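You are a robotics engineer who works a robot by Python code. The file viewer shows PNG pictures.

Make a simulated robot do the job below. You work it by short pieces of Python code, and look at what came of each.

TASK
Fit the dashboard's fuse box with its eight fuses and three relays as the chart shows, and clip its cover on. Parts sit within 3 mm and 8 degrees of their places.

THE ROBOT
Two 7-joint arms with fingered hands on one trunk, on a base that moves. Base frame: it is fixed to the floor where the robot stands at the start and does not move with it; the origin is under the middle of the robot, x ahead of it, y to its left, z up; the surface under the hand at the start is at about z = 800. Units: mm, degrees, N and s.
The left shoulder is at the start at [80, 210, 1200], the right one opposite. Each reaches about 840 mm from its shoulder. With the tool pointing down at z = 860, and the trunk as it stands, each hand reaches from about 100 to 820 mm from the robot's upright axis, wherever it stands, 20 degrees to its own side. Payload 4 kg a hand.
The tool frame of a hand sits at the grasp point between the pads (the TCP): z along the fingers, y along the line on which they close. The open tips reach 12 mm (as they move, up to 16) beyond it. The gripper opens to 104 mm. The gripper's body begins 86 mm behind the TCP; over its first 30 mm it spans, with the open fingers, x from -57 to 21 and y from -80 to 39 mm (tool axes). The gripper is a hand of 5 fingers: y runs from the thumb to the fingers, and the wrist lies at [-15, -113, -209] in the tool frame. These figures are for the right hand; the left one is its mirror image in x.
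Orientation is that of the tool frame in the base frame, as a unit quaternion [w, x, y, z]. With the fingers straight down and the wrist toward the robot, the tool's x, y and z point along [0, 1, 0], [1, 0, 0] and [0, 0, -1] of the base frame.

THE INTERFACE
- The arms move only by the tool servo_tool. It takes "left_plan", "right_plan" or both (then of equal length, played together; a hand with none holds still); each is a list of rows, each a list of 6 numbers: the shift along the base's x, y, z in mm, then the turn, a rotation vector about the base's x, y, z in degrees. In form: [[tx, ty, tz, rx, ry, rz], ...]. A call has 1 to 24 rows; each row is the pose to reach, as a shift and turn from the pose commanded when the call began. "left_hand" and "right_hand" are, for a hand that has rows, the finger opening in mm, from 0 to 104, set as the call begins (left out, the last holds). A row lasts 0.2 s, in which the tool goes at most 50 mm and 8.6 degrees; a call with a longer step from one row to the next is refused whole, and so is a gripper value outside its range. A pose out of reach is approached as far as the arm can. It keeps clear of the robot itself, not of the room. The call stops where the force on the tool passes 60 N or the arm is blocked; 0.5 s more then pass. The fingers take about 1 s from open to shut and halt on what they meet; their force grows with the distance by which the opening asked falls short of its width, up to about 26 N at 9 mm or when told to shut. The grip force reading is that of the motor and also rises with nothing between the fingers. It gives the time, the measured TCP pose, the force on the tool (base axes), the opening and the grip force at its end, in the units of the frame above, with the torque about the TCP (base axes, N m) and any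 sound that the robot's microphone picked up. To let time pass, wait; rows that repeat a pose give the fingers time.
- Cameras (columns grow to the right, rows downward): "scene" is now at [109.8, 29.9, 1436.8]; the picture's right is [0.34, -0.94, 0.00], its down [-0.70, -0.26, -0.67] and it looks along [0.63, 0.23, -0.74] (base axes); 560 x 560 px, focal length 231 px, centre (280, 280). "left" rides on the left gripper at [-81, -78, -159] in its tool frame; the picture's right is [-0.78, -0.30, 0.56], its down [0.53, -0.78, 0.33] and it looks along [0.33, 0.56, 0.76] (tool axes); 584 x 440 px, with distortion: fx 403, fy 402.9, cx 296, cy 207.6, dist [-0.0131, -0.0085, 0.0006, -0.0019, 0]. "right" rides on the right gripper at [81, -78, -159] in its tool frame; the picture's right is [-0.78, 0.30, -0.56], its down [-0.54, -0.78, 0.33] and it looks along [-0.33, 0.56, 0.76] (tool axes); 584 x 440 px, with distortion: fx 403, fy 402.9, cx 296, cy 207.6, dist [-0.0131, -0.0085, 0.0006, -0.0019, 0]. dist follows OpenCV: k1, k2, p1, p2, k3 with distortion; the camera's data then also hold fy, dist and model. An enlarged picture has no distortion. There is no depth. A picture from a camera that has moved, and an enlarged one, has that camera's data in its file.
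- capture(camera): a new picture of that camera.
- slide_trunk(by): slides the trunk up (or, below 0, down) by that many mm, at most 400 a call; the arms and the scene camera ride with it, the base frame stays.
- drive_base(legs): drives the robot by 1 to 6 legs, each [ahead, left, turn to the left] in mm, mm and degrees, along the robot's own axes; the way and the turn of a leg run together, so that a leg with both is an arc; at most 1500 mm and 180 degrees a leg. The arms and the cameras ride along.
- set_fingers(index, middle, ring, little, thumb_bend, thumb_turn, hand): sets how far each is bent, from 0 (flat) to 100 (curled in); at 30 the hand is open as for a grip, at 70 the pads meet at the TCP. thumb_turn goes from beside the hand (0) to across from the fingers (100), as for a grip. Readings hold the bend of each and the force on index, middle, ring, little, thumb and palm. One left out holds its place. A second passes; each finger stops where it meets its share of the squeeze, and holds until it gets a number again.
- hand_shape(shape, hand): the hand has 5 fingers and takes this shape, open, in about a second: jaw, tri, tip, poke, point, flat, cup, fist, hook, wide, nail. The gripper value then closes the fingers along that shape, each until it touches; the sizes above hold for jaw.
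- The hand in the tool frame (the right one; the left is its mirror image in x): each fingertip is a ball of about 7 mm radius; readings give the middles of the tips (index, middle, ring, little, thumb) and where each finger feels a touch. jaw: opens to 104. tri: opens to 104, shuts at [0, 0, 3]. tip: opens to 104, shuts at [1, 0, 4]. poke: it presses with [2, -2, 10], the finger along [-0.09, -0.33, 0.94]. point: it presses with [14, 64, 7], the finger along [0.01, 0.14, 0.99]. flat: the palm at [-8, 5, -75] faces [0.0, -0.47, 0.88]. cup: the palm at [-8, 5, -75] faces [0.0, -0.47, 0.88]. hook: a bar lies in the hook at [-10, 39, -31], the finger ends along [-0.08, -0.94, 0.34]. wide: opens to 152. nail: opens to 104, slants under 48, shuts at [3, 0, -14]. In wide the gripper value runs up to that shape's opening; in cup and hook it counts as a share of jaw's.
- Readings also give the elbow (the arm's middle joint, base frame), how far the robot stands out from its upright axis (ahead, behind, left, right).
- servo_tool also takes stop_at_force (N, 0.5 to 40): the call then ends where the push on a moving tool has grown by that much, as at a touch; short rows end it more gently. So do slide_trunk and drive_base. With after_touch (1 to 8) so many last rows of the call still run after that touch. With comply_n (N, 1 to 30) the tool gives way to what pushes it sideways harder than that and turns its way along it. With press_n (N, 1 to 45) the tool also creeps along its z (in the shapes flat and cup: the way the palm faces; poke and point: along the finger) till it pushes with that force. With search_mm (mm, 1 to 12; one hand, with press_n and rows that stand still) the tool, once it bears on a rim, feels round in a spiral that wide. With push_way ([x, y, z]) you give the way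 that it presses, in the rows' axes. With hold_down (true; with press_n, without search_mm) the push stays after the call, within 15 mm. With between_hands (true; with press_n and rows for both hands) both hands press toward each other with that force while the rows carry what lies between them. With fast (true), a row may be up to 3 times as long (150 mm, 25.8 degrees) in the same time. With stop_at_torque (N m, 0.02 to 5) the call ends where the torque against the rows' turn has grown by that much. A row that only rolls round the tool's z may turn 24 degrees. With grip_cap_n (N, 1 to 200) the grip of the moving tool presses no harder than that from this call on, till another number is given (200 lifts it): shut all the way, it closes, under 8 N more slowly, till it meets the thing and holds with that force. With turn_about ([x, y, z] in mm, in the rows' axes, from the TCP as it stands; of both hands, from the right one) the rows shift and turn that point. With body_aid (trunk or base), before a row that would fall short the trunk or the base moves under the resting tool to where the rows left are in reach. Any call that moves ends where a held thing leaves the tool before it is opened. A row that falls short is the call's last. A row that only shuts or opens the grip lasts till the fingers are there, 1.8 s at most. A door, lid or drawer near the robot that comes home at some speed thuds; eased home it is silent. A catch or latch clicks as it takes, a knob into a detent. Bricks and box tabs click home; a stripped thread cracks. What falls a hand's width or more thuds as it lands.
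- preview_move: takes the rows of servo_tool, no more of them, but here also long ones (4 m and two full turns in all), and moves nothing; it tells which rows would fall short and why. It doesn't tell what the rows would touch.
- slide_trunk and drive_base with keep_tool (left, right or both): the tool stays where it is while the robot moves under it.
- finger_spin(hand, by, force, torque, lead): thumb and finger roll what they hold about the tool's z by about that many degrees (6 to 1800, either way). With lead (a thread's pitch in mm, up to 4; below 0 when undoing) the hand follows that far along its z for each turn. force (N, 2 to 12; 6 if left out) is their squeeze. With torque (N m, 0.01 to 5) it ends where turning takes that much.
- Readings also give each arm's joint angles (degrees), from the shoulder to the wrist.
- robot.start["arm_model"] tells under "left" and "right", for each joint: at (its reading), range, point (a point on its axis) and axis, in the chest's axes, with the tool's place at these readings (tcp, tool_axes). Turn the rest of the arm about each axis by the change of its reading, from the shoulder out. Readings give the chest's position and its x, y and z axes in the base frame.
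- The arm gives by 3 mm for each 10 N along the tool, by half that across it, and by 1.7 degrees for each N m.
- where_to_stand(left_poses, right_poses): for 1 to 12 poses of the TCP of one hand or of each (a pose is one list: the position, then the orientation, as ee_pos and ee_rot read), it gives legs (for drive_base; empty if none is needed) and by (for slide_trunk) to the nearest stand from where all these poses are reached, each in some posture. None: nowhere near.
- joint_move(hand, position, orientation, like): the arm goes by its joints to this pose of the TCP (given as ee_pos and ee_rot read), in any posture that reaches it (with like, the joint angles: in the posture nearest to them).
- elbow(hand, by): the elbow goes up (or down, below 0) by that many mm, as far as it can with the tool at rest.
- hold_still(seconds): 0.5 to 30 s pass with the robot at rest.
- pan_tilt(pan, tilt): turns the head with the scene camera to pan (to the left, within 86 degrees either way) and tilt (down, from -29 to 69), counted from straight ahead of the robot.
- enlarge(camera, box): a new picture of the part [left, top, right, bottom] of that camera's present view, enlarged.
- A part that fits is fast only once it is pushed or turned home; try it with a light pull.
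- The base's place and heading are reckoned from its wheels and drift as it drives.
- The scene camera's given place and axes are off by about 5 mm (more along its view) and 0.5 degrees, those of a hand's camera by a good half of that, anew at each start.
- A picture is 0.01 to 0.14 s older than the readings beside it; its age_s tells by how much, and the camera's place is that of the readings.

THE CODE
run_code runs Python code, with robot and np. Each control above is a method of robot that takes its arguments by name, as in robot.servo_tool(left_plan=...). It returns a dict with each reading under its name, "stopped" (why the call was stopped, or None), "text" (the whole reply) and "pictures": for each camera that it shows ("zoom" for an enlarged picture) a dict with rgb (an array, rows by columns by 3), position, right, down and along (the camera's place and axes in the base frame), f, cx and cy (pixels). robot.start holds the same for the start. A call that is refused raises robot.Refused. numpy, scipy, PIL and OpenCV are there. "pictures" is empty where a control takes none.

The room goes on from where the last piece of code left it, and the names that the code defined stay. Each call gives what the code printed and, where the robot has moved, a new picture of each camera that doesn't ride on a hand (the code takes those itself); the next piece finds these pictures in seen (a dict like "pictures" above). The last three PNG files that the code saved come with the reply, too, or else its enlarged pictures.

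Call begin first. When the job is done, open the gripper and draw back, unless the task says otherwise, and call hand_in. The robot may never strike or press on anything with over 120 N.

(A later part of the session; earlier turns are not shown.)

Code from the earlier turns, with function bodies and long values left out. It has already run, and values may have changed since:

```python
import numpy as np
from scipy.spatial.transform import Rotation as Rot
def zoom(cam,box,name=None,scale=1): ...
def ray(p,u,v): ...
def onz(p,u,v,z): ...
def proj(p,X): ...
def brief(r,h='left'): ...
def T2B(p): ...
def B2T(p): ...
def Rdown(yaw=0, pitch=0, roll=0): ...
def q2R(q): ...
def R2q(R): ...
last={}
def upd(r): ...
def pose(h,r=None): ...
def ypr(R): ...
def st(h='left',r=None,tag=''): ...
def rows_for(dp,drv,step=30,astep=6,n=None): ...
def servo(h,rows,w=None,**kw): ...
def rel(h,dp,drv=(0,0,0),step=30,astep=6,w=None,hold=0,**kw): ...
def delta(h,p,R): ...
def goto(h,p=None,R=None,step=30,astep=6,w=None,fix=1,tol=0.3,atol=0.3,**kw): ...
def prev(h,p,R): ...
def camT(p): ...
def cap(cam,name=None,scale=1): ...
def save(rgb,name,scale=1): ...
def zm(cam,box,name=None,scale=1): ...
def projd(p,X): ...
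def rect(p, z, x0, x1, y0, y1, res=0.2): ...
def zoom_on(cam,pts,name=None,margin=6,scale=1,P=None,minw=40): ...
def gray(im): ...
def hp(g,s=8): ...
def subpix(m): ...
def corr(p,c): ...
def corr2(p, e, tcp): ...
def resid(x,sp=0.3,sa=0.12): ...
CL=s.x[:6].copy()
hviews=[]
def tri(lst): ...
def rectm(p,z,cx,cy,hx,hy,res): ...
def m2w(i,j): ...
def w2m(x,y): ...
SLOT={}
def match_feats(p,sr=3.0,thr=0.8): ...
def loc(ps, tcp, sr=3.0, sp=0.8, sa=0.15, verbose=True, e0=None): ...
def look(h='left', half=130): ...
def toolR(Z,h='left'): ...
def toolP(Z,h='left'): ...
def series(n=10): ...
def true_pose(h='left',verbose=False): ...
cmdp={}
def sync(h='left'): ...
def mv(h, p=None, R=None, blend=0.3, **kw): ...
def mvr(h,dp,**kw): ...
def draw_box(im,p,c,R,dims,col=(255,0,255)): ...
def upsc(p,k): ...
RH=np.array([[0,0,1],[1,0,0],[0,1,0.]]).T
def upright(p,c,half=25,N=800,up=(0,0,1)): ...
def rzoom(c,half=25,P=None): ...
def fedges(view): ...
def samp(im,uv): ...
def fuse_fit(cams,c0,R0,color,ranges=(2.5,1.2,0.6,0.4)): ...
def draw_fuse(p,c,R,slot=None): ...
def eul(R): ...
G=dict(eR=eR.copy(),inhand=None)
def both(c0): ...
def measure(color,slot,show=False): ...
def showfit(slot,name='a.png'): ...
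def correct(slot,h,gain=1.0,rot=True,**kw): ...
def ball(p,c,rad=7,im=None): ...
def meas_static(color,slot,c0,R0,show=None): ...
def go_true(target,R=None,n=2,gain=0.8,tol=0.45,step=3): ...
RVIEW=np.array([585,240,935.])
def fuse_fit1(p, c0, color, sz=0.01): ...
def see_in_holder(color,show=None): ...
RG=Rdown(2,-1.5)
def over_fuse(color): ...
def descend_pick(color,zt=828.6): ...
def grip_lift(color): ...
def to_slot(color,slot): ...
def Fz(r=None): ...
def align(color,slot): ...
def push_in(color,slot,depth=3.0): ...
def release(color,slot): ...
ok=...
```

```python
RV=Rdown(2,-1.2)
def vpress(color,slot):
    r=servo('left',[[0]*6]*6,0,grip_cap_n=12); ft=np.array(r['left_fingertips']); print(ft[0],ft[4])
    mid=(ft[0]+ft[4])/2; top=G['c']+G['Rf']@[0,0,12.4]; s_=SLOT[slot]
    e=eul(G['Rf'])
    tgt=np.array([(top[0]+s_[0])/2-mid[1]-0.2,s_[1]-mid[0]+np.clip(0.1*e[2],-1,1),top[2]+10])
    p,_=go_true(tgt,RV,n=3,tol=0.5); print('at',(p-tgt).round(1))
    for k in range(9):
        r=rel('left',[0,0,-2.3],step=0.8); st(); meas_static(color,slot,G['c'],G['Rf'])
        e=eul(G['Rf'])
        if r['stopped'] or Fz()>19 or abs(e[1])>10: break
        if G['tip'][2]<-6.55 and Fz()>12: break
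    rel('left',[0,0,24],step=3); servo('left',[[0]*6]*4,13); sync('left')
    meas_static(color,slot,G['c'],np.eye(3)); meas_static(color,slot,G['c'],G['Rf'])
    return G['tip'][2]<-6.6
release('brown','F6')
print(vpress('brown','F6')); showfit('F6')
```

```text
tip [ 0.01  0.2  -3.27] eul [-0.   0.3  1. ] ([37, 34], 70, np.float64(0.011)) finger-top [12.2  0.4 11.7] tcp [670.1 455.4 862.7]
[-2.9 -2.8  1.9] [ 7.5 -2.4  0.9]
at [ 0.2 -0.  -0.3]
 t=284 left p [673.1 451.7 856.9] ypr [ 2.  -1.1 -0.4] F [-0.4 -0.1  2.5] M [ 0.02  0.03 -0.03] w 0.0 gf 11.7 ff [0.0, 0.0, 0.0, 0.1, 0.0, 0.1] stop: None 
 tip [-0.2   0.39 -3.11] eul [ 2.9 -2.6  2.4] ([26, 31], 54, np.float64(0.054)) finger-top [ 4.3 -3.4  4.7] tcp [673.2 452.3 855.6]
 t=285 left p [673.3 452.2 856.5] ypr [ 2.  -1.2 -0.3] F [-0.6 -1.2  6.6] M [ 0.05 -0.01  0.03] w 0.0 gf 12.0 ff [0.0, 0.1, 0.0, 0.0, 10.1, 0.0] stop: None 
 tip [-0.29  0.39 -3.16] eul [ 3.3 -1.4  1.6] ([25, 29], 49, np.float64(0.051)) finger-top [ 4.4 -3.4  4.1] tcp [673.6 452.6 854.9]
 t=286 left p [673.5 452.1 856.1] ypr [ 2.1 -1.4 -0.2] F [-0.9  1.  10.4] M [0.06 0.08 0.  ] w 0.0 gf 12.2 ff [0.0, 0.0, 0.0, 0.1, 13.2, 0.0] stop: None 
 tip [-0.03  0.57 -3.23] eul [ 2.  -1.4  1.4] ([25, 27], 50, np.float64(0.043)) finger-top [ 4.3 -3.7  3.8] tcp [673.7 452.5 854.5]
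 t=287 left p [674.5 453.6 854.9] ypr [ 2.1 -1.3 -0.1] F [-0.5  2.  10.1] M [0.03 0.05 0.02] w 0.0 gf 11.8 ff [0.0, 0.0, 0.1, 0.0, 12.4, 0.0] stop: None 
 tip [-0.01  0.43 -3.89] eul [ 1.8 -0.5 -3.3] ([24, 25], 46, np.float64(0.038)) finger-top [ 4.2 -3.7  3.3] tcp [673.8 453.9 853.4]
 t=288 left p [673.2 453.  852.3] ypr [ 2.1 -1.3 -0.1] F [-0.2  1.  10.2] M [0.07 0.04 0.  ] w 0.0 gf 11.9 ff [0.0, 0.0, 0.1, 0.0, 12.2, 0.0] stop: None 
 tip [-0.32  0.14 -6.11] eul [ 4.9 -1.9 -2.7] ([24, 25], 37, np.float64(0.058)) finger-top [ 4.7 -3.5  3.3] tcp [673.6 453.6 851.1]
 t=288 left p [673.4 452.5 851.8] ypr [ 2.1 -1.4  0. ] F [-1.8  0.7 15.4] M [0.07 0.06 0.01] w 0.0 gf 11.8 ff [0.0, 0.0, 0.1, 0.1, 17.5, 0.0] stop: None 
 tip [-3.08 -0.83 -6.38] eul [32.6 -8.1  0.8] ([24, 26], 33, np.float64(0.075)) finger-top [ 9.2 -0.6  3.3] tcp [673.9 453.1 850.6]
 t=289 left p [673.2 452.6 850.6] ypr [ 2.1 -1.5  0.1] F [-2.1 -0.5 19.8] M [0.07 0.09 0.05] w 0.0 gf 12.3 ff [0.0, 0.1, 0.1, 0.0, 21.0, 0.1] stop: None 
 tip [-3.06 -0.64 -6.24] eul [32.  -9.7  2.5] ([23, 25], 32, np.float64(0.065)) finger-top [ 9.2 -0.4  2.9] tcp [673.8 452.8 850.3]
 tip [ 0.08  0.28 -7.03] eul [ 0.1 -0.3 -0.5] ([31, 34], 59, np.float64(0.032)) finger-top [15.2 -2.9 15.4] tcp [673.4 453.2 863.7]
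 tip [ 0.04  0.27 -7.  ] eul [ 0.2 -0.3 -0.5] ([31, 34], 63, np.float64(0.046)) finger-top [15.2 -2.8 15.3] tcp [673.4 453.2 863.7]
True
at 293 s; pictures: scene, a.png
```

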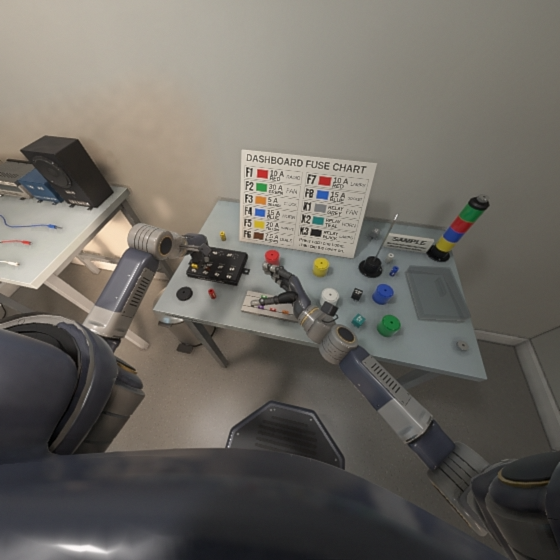

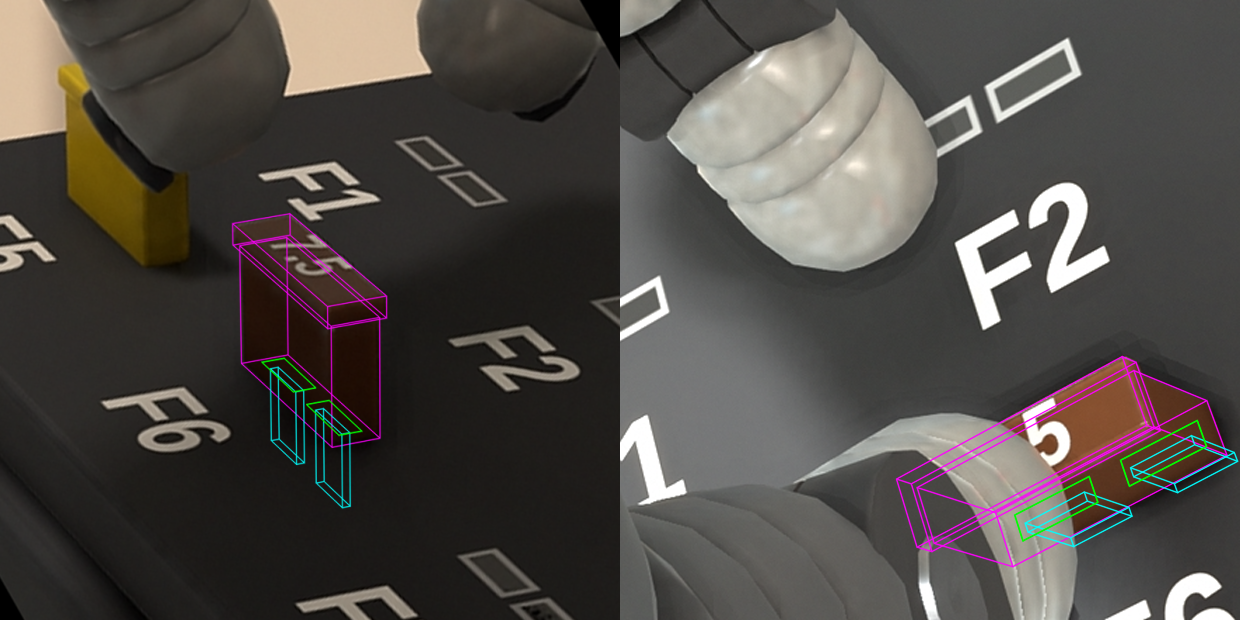

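```python
def rview(slot): return np.array([585,240,935.]) if SLOT[slot][1]>430 else np.array([565,185,937.])
def to_slot(color,slot):
    s_=SLOT[slot]
    mv('left',[s_[0]-0.8,s_[1],885],RG,step=20)
    sync('right'); mv('right',rview(slot),RH,step=35)
    mv('left',[s_[0]-0.8,s_[1],862],RG,step=6); upd(robot.hold_still(seconds=0.7)); st()
    G['inhand']=(np.array([-0.3,0.3,10.5]),RG.T.copy())
    measure(color,slot); measure(color,slot,show='a.png')
    return G['q'][1]>50
def vpress(color,slot):
    r=servo('left',[[0]*6]*8,0,grip_cap_n=6); r=servo('left',[[0]*6]*3,0,grip_cap_n=9); ft=np.array(r['left_fingertips']); print(ft[0],ft[4])
    mid=(ft[0]+ft[4])/2; top=G['c']+G['Rf']@[0,0,12.4]; s_=SLOT[slot]
    e=eul(G['Rf'])
    tgt=np.array([(top[0]+s_[0])/2-mid[1]-0.2,s_[1]-mid[0]+np.clip(0.1*e[2],-1,1),top[2]+10])
    p,_=go_true(tgt,RV,n=3,tol=0.5); print('at',(p-tgt).round(1))
    for k in range(10):
        r=rel('left',[0,0,-2.3],step=0.8); st()
        meas_static(color,slot,np.r_[s_[:2],G['c'][2]],np.eye(3))
        e=eul(G['Rf'])
        if r['stopped'] or Fz()>17 or (abs(e[1])>10 and G['q'][1]>45): break
        if G['tip'][2]<-6.5 and Fz()>13: break
    rel('left',[0,0,24],step=3); servo('left',[[0]*6]*4,13); sync('left')
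    meas_static(color,slot,np.r_[s_[:2],G['c'][2]],np.eye(3)); meas_static(color,slot,G['c'],G['Rf'])
    return G['tip'][2]<-6.6
def do_fuse(color,slot):
    over_fuse(color); descend_pick(color,827.9)
    if not grip_lift(color): return 'grip'
    if not to_slot(color,slot): return 'see'
    if not align(color,slot): return 'align'
    if not push_in(color,slot): showfit(slot); return 'push'
    release(color,slot); showfit(slot,'b.png')
    if G['tip'][2]>-1.8 or np.abs(eul(G['Rf'])).max()>9: return 'release'
    ok=vpress(color,slot); showfit(slot,'c.png')
    return 'done' if ok else 'press'
print(do_fuse('red1','F7'))
```

```text
fuse [576.3 209.8 817.5] 31 free z [577.9 211.3 814.1] 35 tcp cam [576.8 208.6 846.1] read [576.  208.4 843.6] rel [ -0.5   1.3 -28.6]
 fuse [576.  210.3 817.5] 32 free z [578.3 212.3 812.9] 43 tcp cam [576.3 212.2 833.3] read [575.6 211.2 832.7] rel [ -0.3  -1.8 -15.8]
 fuse [574.5 209.4 817.5] 32 free z [577.4 211.9 812. ] 43 tcp cam [574.4 209.4 829.1] read [575.9 209.4 829.6] rel [  0.2   0.  -11.6]
 fuse [575.1 210.1 817.5] 36 free z [577.3 211.9 813.5] 43 tcp cam [573.4 209.8 828.5] read [575.4 209.9 827.7] rel [  1.8   0.2 -11. ]
 fuse [574.7 209.4 817.5] 32 free z [577.3 211.8 812.4] 43 tcp cam [575.1 210.1 827.8] read [576.  210.4 827.2] rel [ -0.4  -0.6 -10.3]
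 fuse [574.7 209.1 817.5] 32 free z [577.5 211.5 812.2] 42 tcp cam [575.  209.8 828.1] read [575.7 210.5 827.7] rel [ -0.3  -0.7 -10.6]
 t=306 left p [575.  210.8 827.6] ypr [ 1.7 -1.6 -0. ] F [ 0.8 -0.9 -0.3] M [0.02 0.02 0.01] w 15.4 gf 0.1 ff [0.0, 0.1, 0.0, 0.0, 0.0, 0.0] stop: None 
 fuse [576.6 210.3 817.5] 32 free z [578.6 212.  813.7] 43 tcp cam [575.7 210.5 829.1] read [575.  210.8 827.6] rel [  0.9  -0.3 -11.6]
 t=308 left p [575.2 210.8 827.6] ypr [ 1.7 -1.6 -0. ] F [ 0.6 -0.1 -0.1] M [-0.    0.02  0.05] w 5.9 gf 5.8 ff [4.7, 0.1, 0.0, 0.0, 4.5, 0.0] stop: None 
[-0.9, 6.5, 4.3] [0.0, -9.2, 1.9] [[-0.3, 2.8, 3.3], None, None, None, [-0.8, -2.6, 1.2]]
 t=311 left p [573.9 211.  884.2] ypr [ 1.7 -1.6 -0. ] F [-0.3 -0.4 -0.1] M [ 0.    0.01 -0.01] w 5.9 gf 6.6 ff [4.7, 0.0, 0.1, 0.0, 4.6, 0.0] stop: None 
 t=319 left p [669.8 415.6 861.2] ypr [ 2.1 -1.1  0.1] F [-0.6 -1.1  0.4] M [ 0.01  0.01 -0.05] w 5.3 gf 5.7 ff [4.7, 0.0, 0.0, 0.1, 4.7, 0.0] stop: None 
 tip [ 0.7   1.11 11.8 ] eul [-0.8 -4.2  0.7] ([37, 34], 70, np.float64(0.042)) inhand [-0.48  0.41 10.41] tcp [670.8 416.3 860.7]
 tip [ 0.71  1.13 11.79] eul [-0.8 -4.2  0.8] ([37, 34], 68, np.float64(0.043)) inhand [-0.48  0.42 10.43] tcp [670.8 416.3 860.7]
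 tip [-0.91 -0.05  4.27] eul [-0.4 -0.3  0.2] ([37, 33], 66, np.float64(0.046)) inhand [-0.47  0.45 10.44] tcp [670.3 415.3 853.2]
 tip [ 0.21 -1.24  0.99] eul [-0.4  1.2 -0.2] ([37, 33], 68, np.float64(0.043)) inhand [-0.47  0.26 10.38] tcp [671.8 414.2 849.9]
 tip [ 1.18 -0.08  1.36] eul [-0.9 -0.1 -2. ] ([37, 33], 70, np.float64(0.047)) inhand [-0.76  0.57 10.41] tcp [672.3 415.8 850.3]
 tip [-0.59  0.32  1.93] eul [0.8 0.  0.4] ([37, 33], 69, np.float64(0.044)) inhand [-0.72  0.43 10.36] tcp [670.7 415.6 850.8]
 tip [-0.5  -0.19  1.18] eul [ 0.9 -0.1  0.5] ([37, 33], 70, np.float64(0.047)) inhand [-0.69  0.45 10.33] tcp [670.7 415.  850. ]
 tip [0.73 0.18 1.45] eul [ 0.7 -0.8  0.8] ([37, 33], 69, np.float64(0.047)) inhand [-0.66  0.61 10.26] tcp [671.7 415.3 850.2]
 tip [0.83 0.13 1.38] eul [ 2.9 -0.6  1.2] ([37, 32], 67, np.float64(0.044)) inhand [-0.87  0.77 10.32] tcp [671.7 415.4 850.2]
 tip [-0.8  -0.58  1.49] eul [-0.3  0.6  0.1] ([37, 33], 70, np.float64(0.051)) inhand [-0.9   0.82 10.36] tcp [670.3 415.  850.4]
 tip [-0.03 -0.22  1.79] eul [0.2 0.5 0.2] ([37, 33], 67, np.float64(0.043)) inhand [-0.9   0.73 10.29] tcp [671.2 415.4 850.6]
align
at 324 s; pictures: scene, a.png
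```

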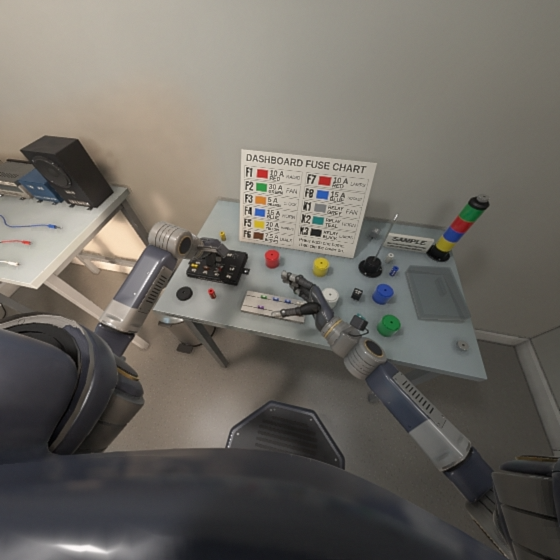

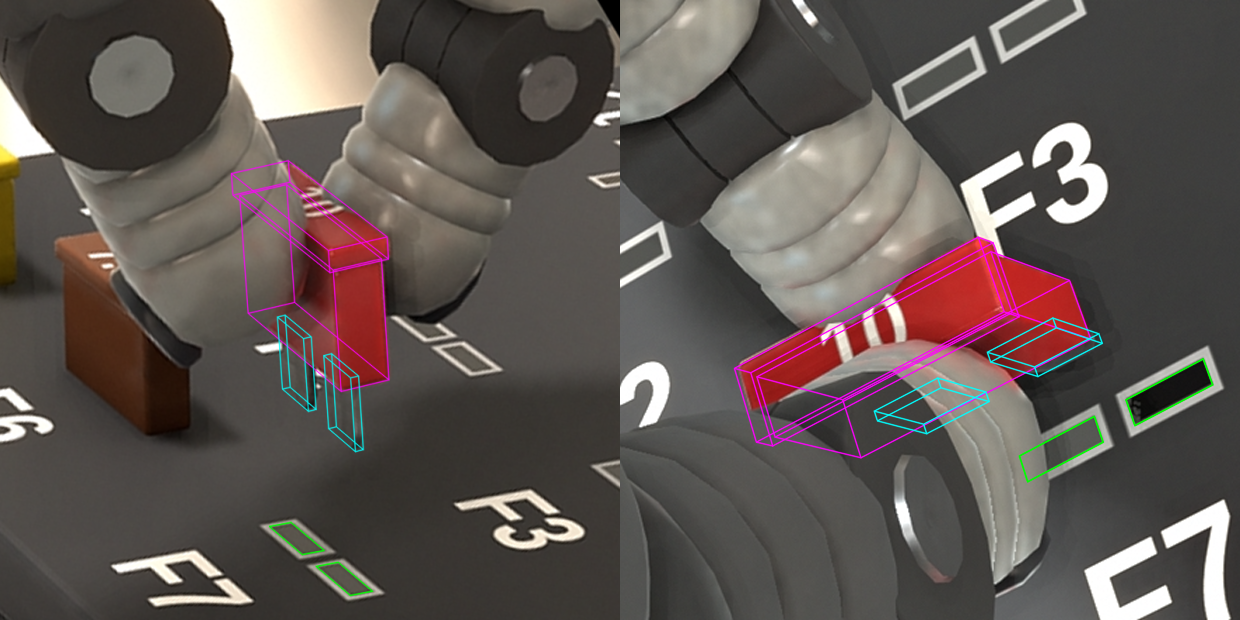

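```python
def aligned():
    t=G['tip']; e=np.abs(eul(G['Rf']))
    return abs(t[0])<0.4 and abs(t[1])<0.45 and t[2]<2.0 and e.max()<2.5
def align(color,slot,first=True):
    if first: correct(slot,4.0); measure(color,slot)
    for k in range(14):
        if aligned(): return True
        correct(slot,1.1,0.55,rot=np.abs(eul(G['Rf'])).max()>1.8); measure(color,slot)
    return aligned()
def finish_fuse(color,slot):
    if not push_in(color,slot): showfit(slot); return 'push'
    release(color,slot); showfit(slot,'b.png')
    if G['tip'][2]>-1.8 or np.abs(eul(G['Rf'])).max()>9: return 'release'
    ok=vpress(color,slot); showfit(slot,'c.png')
    return 'done' if ok else 'press'
def do_fuse(color,slot):
    over_fuse(color); descend_pick(color,827.9)
    if not grip_lift(color): return 'grip'
    if not to_slot(color,slot): return 'see'
    if not align(color,slot): return 'align'
    return finish_fuse(color,slot)
measure('red1','F7')
if align('red1','F7',False): print(finish_fuse('red1','F7'))
```

```text
tip [ 0.04 -0.26  1.71] eul [-0.3  0.6 -0.1] ([37, 33], 70, np.float64(0.049)) inhand [-0.89  0.82 10.38] tcp [671.2 415.4 850.6]
 t=325 left p [670.2 415.4 848.3] ypr [0.9 3.6 0.2] F [ 1.  -0.   2.4] M [ 0.03 -0.04 -0.03] w 4.8 gf 6.0 ff [5.2, 0.1, 0.0, 0.1, 4.4, 0.0] stop: None 
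 tip [ 0.22  0.15 -0.47] eul [-0.2 -0.7  0.8] ([37, 34], 70, np.float64(0.042)) inhand [-0.75  1.23  9.6 ] tcp [670.7 415.6 847.7]
 t=326 left p [672.3 415.2 845.9] ypr [0.8 3.6 0.3] F [1.8 0.3 2.7] M [-0.02 -0.    0.01] w 4.0 gf 6.2 ff [5.2, 0.0, 0.0, 0.1, 4.0, 0.0] stop: None 
 tip [ 0.21  0.1  -1.06] eul [-0.4  3.2  0.5] ([37, 34], 71, np.float64(0.039)) inhand [-0.55  0.44  8.18] tcp [671.9 415.3 845.6]
 tip [ 0.28  0.04 -1.08] eul [-0.3  4.2  0.4] ([37, 34], 71, np.float64(0.025)) inhand [-0.61  0.5   7.64] tcp [671.9 415.4 845.1]
 t=328 left p [672.  416.1 845.4] ypr [0.9 3.5 0.2] F [ 2.9 -0.9  4.6] M [-0.01 -0.02 -0.01] w 4.6 gf 10.6 ff [11.4, 0.0, 0.0, 0.0, 8.9, 0.0] stop: None 
 tip [ 0.31  0.09 -1.3 ] eul [-0.4  2.6 -1.2] ([37, 34], 68, np.float64(0.04)) inhand [-0.87  0.76  7.42] tcp [671.5 415.9 844.7]
 t=329 left p [671.4 415.8 844.9] ypr [1.1 3.3 0.3] F [ 4.4 -0.7  6.3] M [ 0.01 -0.06  0.01] w 4.6 gf 11.4 ff [12.6, 0.0, 0.0, 0.1, 8.8, 0.0] stop: None 
 tip [ 0.21  0.13 -1.68] eul [-0.3  0.9 -0.2] ([37, 34], 70, np.float64(0.039)) inhand [-0.68  1.07  7.06] tcp [670.9 415.6 843.9]
 t=330 left p [671.2 415.4 842.3] ypr [1.1 3.3 0.3] F [1.6 0.1 8.1] M [ 0.01 -0.03 -0.06] w 4.6 gf 11.3 ff [12.0, 0.0, 0.0, 0.0, 9.5, 0.0] stop: None 
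 tip [ 0.2   0.12 -2.65] eul [-0.5  2.5 -0.6] ([37, 34], 69, np.float64(0.046)) inhand [-0.7   0.79  6.88] tcp [671.3 415.6 842.8]
 t=331 left p [671.3 415.6 841.2] ypr [1.1 3.2 0.3] F [ 3.4  1.8 11.6] M [ 0.01 -0.08  0.02] w 4.6 gf 11.0 ff [13.7, 0.1, 0.0, 0.0, 9.7, 0.1] stop: None 
 tip [ 0.16  0.15 -3.26] eul [-0.4  1.9  0.2] ([37, 34], 69, np.float64(0.044)) inhand [-0.58  0.86  6.56] tcp [671.1 415.5 841.8]
 tip [ 0.    0.39 -3.22] eul [0.6 1.4 1. ] ([37, 34], 69, np.float64(0.046)) finger-top [10.8  0.1  6.1] tcp [669.7 415.1 858.5]
[-1.1  6.   4.1] [ 0.2 -3.9  3.4]
at [0.5 0.4 0. ]
 t=342 left p [670.8 415.5 856. ] ypr [ 2.1 -1.1  0.2] F [-0.1 -0.7  1.1] M [-0.01  0.   -0.01] w 0.0 gf 8.7 ff [0.0, 0.0, 0.0, 0.1, 0.1, 0.0] stop: None 
 tip [-0.01  0.47 -3.21] eul [0.9 0.9 1.4] ([30, 31], 60, np.float64(0.014)) finger-top [ 5.5 -0.2  4.2] tcp [670.9 415.4 855.8]
 t=343 left p [671.1 415.9 855.3] ypr [ 2.1 -1.3  0.2] F [-0.4  0.1  3.1] M [-0.02 -0.02 -0.01] w 0.0 gf 5.1 ff [0.0, 0.0, 0.0, 0.0, 0.1, 0.1] stop: None 
 tip [-0.06  0.44 -3.17] eul [ 1.5 -1.3  1.7] ([31, 31], 58, np.float64(0.039)) finger-top [ 6.3 -0.3  3.3] tcp [670.9 415.2 855. ]
 t=344 left p [671.6 415.8 854.9] ypr [ 2.1 -1.4  0.2] F [-1.5  0.3  7.1] M [ 0.03  0.03 -0.03] w 0.0 gf 4.7 ff [0.1, 0.0, 0.0, 0.0, 12.1, 0.1] stop: None 
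 tip [ 0.08  0.42 -3.24] eul [ 0.5 -0.9  1.4] ([31, 31], 59, np.float64(0.044)) finger-top [ 6.4 -0.4  2.9] tcp [671.3 415.2 854.5]
 t=345 left p [671.7 414.2 854.8] ypr [ 2.2 -1.7  0.2] F [-1.6 -0.1 10.5] M [-0.01  0.12  0.  ] w 0.0 gf 5.3 ff [0.0, 0.0, 0.1, 0.0, 15.5, 0.1] stop: None 
 tip [ 0.06  0.42 -3.3 ] eul [ 0.4 -0.3  1.2] ([31, 31], 60, np.float64(0.044)) finger-top [ 6.3 -0.6  2.7] tcp [671.4 415.1 854.2]
 t=346 left p [671.3 414.9 850.9] ypr [ 2.2 -1.5  0.3] F [-2.   0.4 10. ] M [0.02 0.02 0.  ] w 0.0 gf 4.8 ff [0.1, 0.0, 0.0, 0.0, 14.9, 0.0] stop: None 
 tip [ 0.13  0.15 -6.71] eul [-0.2  1.  -2.6] ([31, 31], 56, np.float64(0.016)) finger-top [ 6.1 -0.9  2.8] tcp [671.6 415.7 850.9]
 t=346 left p [670.9 415.  850.6] ypr [ 2.2 -1.6  0.1] F [-1.9  0.1 12.4] M [ 0.02  0.08 -0.02] w 0.0 gf 4.7 ff [0.0, 0.1, 0.0, 0.0, 16.5, 0.0] stop: None 
 tip [ 0.08  0.21 -6.95] eul [ 0.6 -0.4 -0.1] ([31, 31], 61, np.float64(0.038)) finger-top [ 6.2 -0.9  2.5] tcp [671.3 415.  850.3]
 t=347 left p [670.8 414.8 850.3] ypr [ 2.2 -1.7  0.2] F [-3.4  0.2 16.3] M [0.05 0.06 0.01] w 0.0 gf 5.2 ff [0.0, 0.0, 0.1, 0.1, 21.2, 0.1] stop: None 
 tip [-0.01  0.28 -6.98] eul [ 1.6 -0.9  0. ] ([30, 31], 61, np.float64(0.042)) finger-top [ 7.6 -0.8  2. ] tcp [671.1 414.8 850.1]
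 tip [ 0.13  0.23 -7.12] eul [-0.1 -0.1 -0.5] ([35, 34], 68, np.float64(0.025)) finger-top [14.  -1.4 17.5] tcp [671.2 414.8 865.2]
 tip [ 0.13  0.22 -7.1 ] eul [-0.1 -0.1 -0.5] ([34, 34], 68, np.float64(0.045)) finger-top [14.  -1.4 17.5] tcp [671.2 414.8 865.2]
done
at 351 s; pictures: scene, b.png, c.png
```

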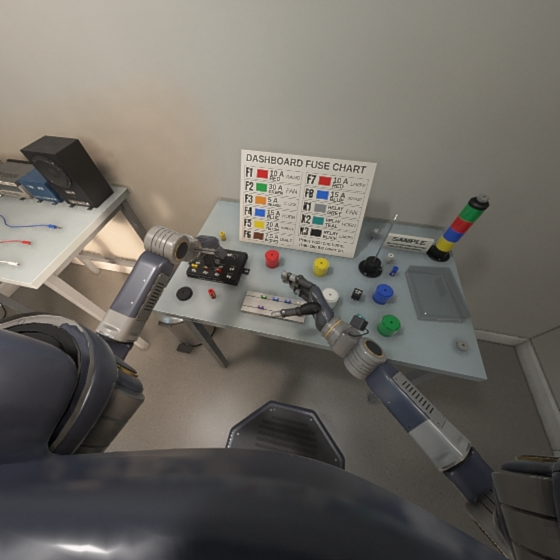

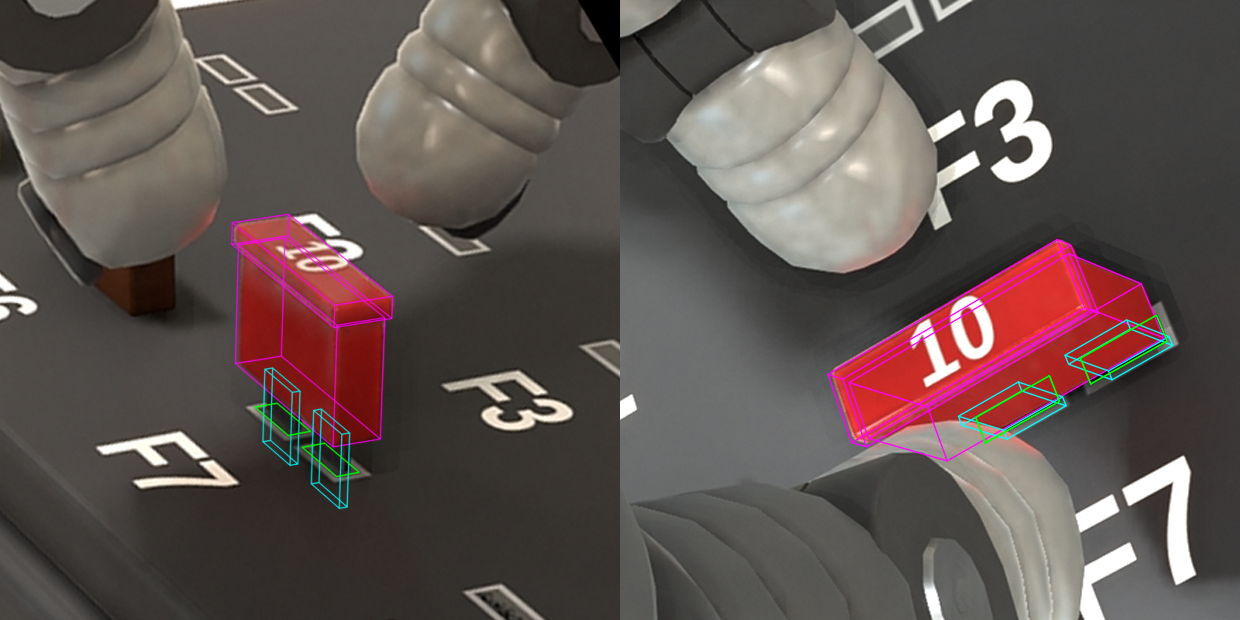

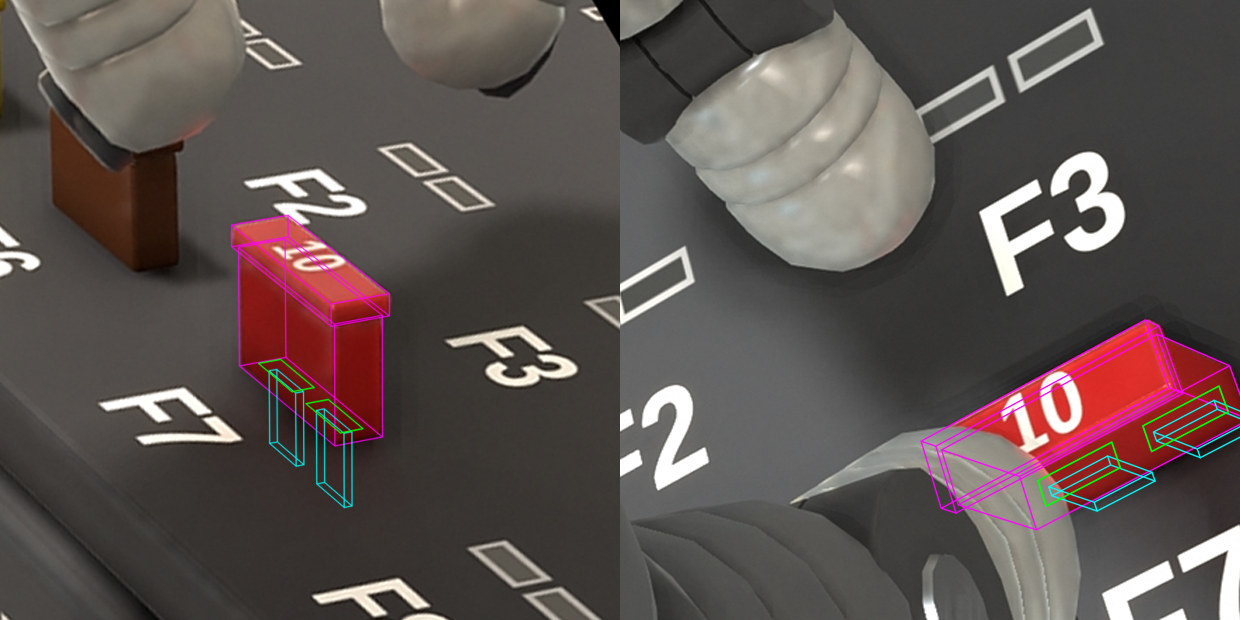

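```python
print(tri([(corr(hviews[0]['P'],CL),(496,91)),(corr(hviews[2]['P'],CL),(360,521-440))]))
def release(color,slot):
    f=max(0,Fz()-3); 
    if f>0: rel('left',[0,0,min(3,0.35*f)],step=1)
    r=servo('left',[[0]*6]*5,11,grip_cap_n=12); st()
    p,_,_=true_pose(); top=G['c'][2]+12.4
    rel('left',[0,0,top+17-p[2]],step=3); sync('left')
    meas_static(color,slot,G['c'],G['Rf'])
print(do_fuse('green','F2'))
```

```text
(array([664.44628969, 155.37795904, 838.77987087]), array([1.09, 1.09]))
 fuse [612.  246.8 817.5] 31 free z [614.6 249.  812.2] 34 tcp cam [611.7 245.9 847.1] read [610.9 245.7 847.3] rel [  0.3   0.9 -29.6]
 fuse [612.8 246.6 817.5] 31 free z [615.1 248.5 813.3] 42 tcp cam [611.9 246.5 833.7] read [611.8 245.5 833.6] rel [  1.    0.1 -16.2]
 fuse [611.7 247.2 817.5] 31 free z [614.4 249.6 812.2] 41 tcp cam [611.5 247.8 827.9] read [612.1 246.8 827.3] rel [  0.2  -0.7 -10.4]
 t=361 left p [612.1 246.8 827.3] ypr [ 1.7 -1.6 -0.1] F [ 0.5 -0.3  0.9] M [-0.04  0.02 -0.03] w 14.5 gf 0.1 ff [0.0, 0.0, 0.0, 0.0, 0.0, 0.0] stop: None 
 fuse [611.7 247.2 817.5] 30 free z [614.4 249.5 812.3] 41 tcp cam [611.5 247.8 827.9] read [612.1 246.8 827.3] rel [  0.2  -0.7 -10.4]
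 t=363 left p [612.2 246.9 827.3] ypr [ 1.8 -1.6 -0.1] F [ 0.7  0.2 -0.8] M [ 0.01 -0.01 -0.01] w 1.1 gf 6.6 ff [5.9, 0.1, 0.0, 0.0, 5.5, 0.0] stop: None 
[-0.9, 6.5, 3.8] [-0.4, -9.4, 3.2] [[-1.5, 1.4, 4.3], None, None, None, [-0.3, -3.0, 1.9]]
 t=366 left p [612.3 246.7 886.2] ypr [ 1.7 -1.4 -0.1] F [-0.6 -0.2 -0.2] M [-0.02  0.01 -0.01] w 1.3 gf 6.5 ff [5.7, 0.1, 0.1, 0.0, 5.7, 0.0] stop: None 
 t=374 left p [701.7 455.9 863.8] ypr [ 2.2 -1.4 -0.2] F [-0.3 -0.2  0.6] M [ 0.02 -0.04  0.  ] w 0.8 gf 6.2 ff [5.7, 0.0, 0.1, 0.1, 5.4, 0.0] stop: None 
 tip [-2.62  1.15 13.97] eul [0.5 2.8 1.1] ([37, 31], 62, np.float64(0.045)) inhand [-0.45 -1.43  9.92] tcp [701.1 456.3 862.4]
 tip [-2.61  1.1  13.95] eul [0.3 2.8 0.8] ([37, 31], 62, np.float64(0.04)) inhand [-0.47 -1.41  9.95] tcp [701.1 456.3 862.4]
 tip [ 0.55 -0.33  3.62] eul [-0.9  0.4 -0.2] ([37, 32], 64, np.float64(0.044)) inhand [-0.47 -1.35 10.02] tcp [703.4 455.1 852.2]
 tip [-0.23  0.72  1.27] eul [-3.4  1.5  0.2] ([37, 33], 66, np.float64(0.038)) inhand [ 0.06 -1.41  9.82] tcp [702.8 455.6 849.7]
 tip [-0.36  0.07  1.51] eul [-0.4 -0.4 -0.2] ([37, 33], 63, np.float64(0.04)) inhand [ 0.04 -1.4   9.81] tcp [702.2 455.1 849.9]
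 t=378 left p [702.7 453.6 847.2] ypr [ 5.1 -6.  -1.2] F [0.2 1.2 2. ] M [-0.02  0.01  0.03] w 0.2 gf 5.7 ff [5.6, 0.0, 0.0, 0.0, 5.6, 0.0] stop: None 
 tip [ 0.34  0.24 -0.46] eul [-0.2 -1.1  1. ] ([37, 34], 64, np.float64(0.046)) inhand [ 0.02 -1.15  9.35] tcp [702.6 455.1 847.5]
 t=380 left p [701.8 454.5 846.6] ypr [ 5.1 -6.  -1.2] F [-0.2 -0.4  4.2] M [0.   0.01 0.  ] w 0.2 gf 5.7 ff [5.7, 0.1, 0.1, 0.0, 5.9, 0.1] stop: None 
 tip [ 0.23  0.24 -1.11] eul [ 0.5 -0.8  2.4] ([37, 34], 66, np.float64(0.047)) inhand [ 0.22 -1.27  8.52] tcp [702.7 454.8 846. ]
 tip [ 0.25  0.29 -1.21] eul [0.2 0.7 2.3] ([37, 32], 65, np.float64(0.044)) inhand [-0.11 -0.92  8.1 ] tcp [702.6 455.1 845.4]
 t=381 left p [702.8 454.3 845.2] ypr [ 5.1 -6.1 -1.1] F [ 0.4 -0.2  5.7] M [-0.02  0.03 -0.02] w 0.5 gf 11.1 ff [10.7, 0.0, 0.0, 0.0, 11.4, 0.0] stop: None 
 tip [ 0.32  0.35 -1.32] eul [0.2 1.1 2.5] ([37, 32], 64, np.float64(0.046)) inhand [-0.03 -0.94  7.69] tcp [702.8 455.1 844.9]
 t=382 left p [701.9 454.7 844.1] ypr [ 5.3 -6.2 -1.1] F [-0.9 -0.5  8.6] M [-0.03  0.02  0.  ] w 0.8 gf 10.6 ff [11.0, 0.0, 0.1, 0.0, 12.1, 0.0] stop: None 
 tip [ 0.26  0.4  -2.4 ] eul [0.1 1.9 3. ] ([36, 32], 62, np.float64(0.044)) inhand [ 0.03 -0.78  7.26] tcp [702.7 455.  843.4]
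 t=383 left p [701.8 453.9 842.7] ypr [ 5.1 -6.4 -1.4] F [ 1.  -0.2  8.9] M [ 0.02 -0.02  0.  ] w 2.0 gf 10.8 ff [12.5, 0.0, 0.0, 0.0, 12.0, 0.0] stop: None 
 tip [ 0.29  0.32 -2.96] eul [-0.2 -0.3  1.9] ([37, 34], 67, np.float64(0.048)) inhand [-0.13 -0.72  6.85] tcp [702.4 455.2 842.4]
 t=387 left p [703.4 454.2 844.2] ypr [ 5.1 -6.3 -1.3] F [-0.2 -0.6 -0.2] M [-0.03 -0.    0.  ] w 11.5 gf 0.1 ff [0.0, 0.1, 0.1, 0.1, 0.1, 0.0] stop: None 
 tip [ 0.07  0.07 -3.11] eul [-0.1 -0.1  0.6] ([37, 34], 67, np.float64(0.016)) finger-top [12.1  1.6 10.1] tcp [701.8 455.5 861.1]
[-2.   4.1  3.8] [ 0.5 -5.1  2.7]
at [-0.3  0.5  0.1]
 t=397 left p [702.2 455.6 856.7] ypr [ 1.9 -0.9 -0.1] F [ 0.8 -0.6  0.5] M [-0.01 -0.02 -0.01] w 0.2 gf 8.9 ff [0.0, 0.0, 0.1, 0.0, 0.0, 0.2] stop: None 
 tip [-0.03  0.1  -2.99] eul [ 0.5 -1.7  0.9] ([31, 31], 59, np.float64(0.046)) finger-top [ 4.2 -0.2  4.2] tcp [701.6 456.3 855.8]
 t=398 left p [701.5 456.3 855.7] ypr [ 2. -1. -0.] F [0.9 0.  3.3] M [-0.01 -0.01 -0.01] w 0.2 gf 8.8 ff [0.0, 0.1, 0.0, 0.0, 0.0, 0.1] stop: None 
 tip [ 0.09  0.03 -3.06] eul [-0.3 -1.9  0.5] ([30, 31], 59, np.float64(0.041)) finger-top [ 4.4 -0.5  3.4] tcp [701.8 456.  855. ]
 t=398 left p [701.9 457.  855. ] ypr [ 2.  -1.1 -0. ] F [ 0.  -0.3  7.1] M [-0.02  0.01  0.04] w 0.2 gf 8.7 ff [0.1, 0.0, 0.0, 0.0, 0.1, 0.1] stop: None 
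 tip [-0.01  0.01 -3.07] eul [ 0.5 -1.7  0.2] ([30, 31], 58, np.float64(0.045)) finger-top [ 4.8 -0.3  2.8] tcp [702.2 456.3 854.3]
 t=399 left p [701.9 457.3 854.7] ypr [ 2.  -1.1 -0. ] F [-0.2 -0.2  8.3] M [-0.02  0.01 -0.03] w 0.2 gf 8.8 ff [0.1, 0.0, 0.0, 0.0, 0.0, 0.1] stop: None 
 tip [-0.04  0.06 -3.2 ] eul [ 0.8 -1.9 -1. ] ([30, 31], 57, np.float64(0.045)) finger-top [ 5.  -0.4  2.6] tcp [702.3 456.7 854. ]
 t=400 left p [702.1 457.7 852.1] ypr [ 2.  -1.2  0.1] F [0.2 0.8 9.9] M [0.01 0.04 0.02] w 0.2 gf 6.7 ff [0.0, 0.0, 0.0, 0.0, 9.2, 0.0] stop: None 
 tip [ 0.18 -0.18 -6.01] eul [ 1.2 -5.8 -2.8] ([30, 31], 60, np.float64(0.041)) finger-top [ 6.  -0.5  2.9] tcp [702.2 456.8 851.3]
 t=401 left p [701.5 455.8 850.6] ypr [ 2.  -1.2  0. ] F [-1.5 -0.2 13. ] M [ 0.03  0.03 -0.02] w 0.2 gf 4.8 ff [0.0, 0.0, 0.1, 0.0, 16.5, 0.0] stop: None 
 tip [ 0.21 -0.04 -6.82] eul [ 0.4 -3.2 -1.8] ([30, 31], 54, np.float64(0.044)) finger-top [ 5.  -1.   1.7] tcp [701.6 456.3 850.6]
 t=402 left p [701.8 455.6 850.3] ypr [ 2.  -1.6  0.1] F [-2.6 -0.1 17. ] M [ 0.01  0.04 -0.01] w 0.2 gf 4.5 ff [0.0, 0.0, 0.1, 0.0, 21.0, 0.0] stop: None 
 tip [ 0.26 -0.1  -6.96] eul [ 0.  -2.8 -1.4] ([30, 31], 53, np.float64(0.046)) finger-top [ 5.  -1.   1.6] tcp [701.8 456.1 850.4]
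 tip [ 0.13 -0.12 -7.01] eul [-0.2 -0.5 -0.9] ([37, 34], 66, np.float64(0.037)) finger-top [12.7  1.5 18. ] tcp [701.8 456.6 865.3]
 tip [ 0.14 -0.09 -7.01] eul [-0.1 -0.5 -0.9] ([37, 34], 65, np.float64(0.036)) finger-top [12.7  1.4 18. ] tcp [701.8 456.6 865.3]
done
at 406 s; pictures: scene, a.png, b.png, c.png
```

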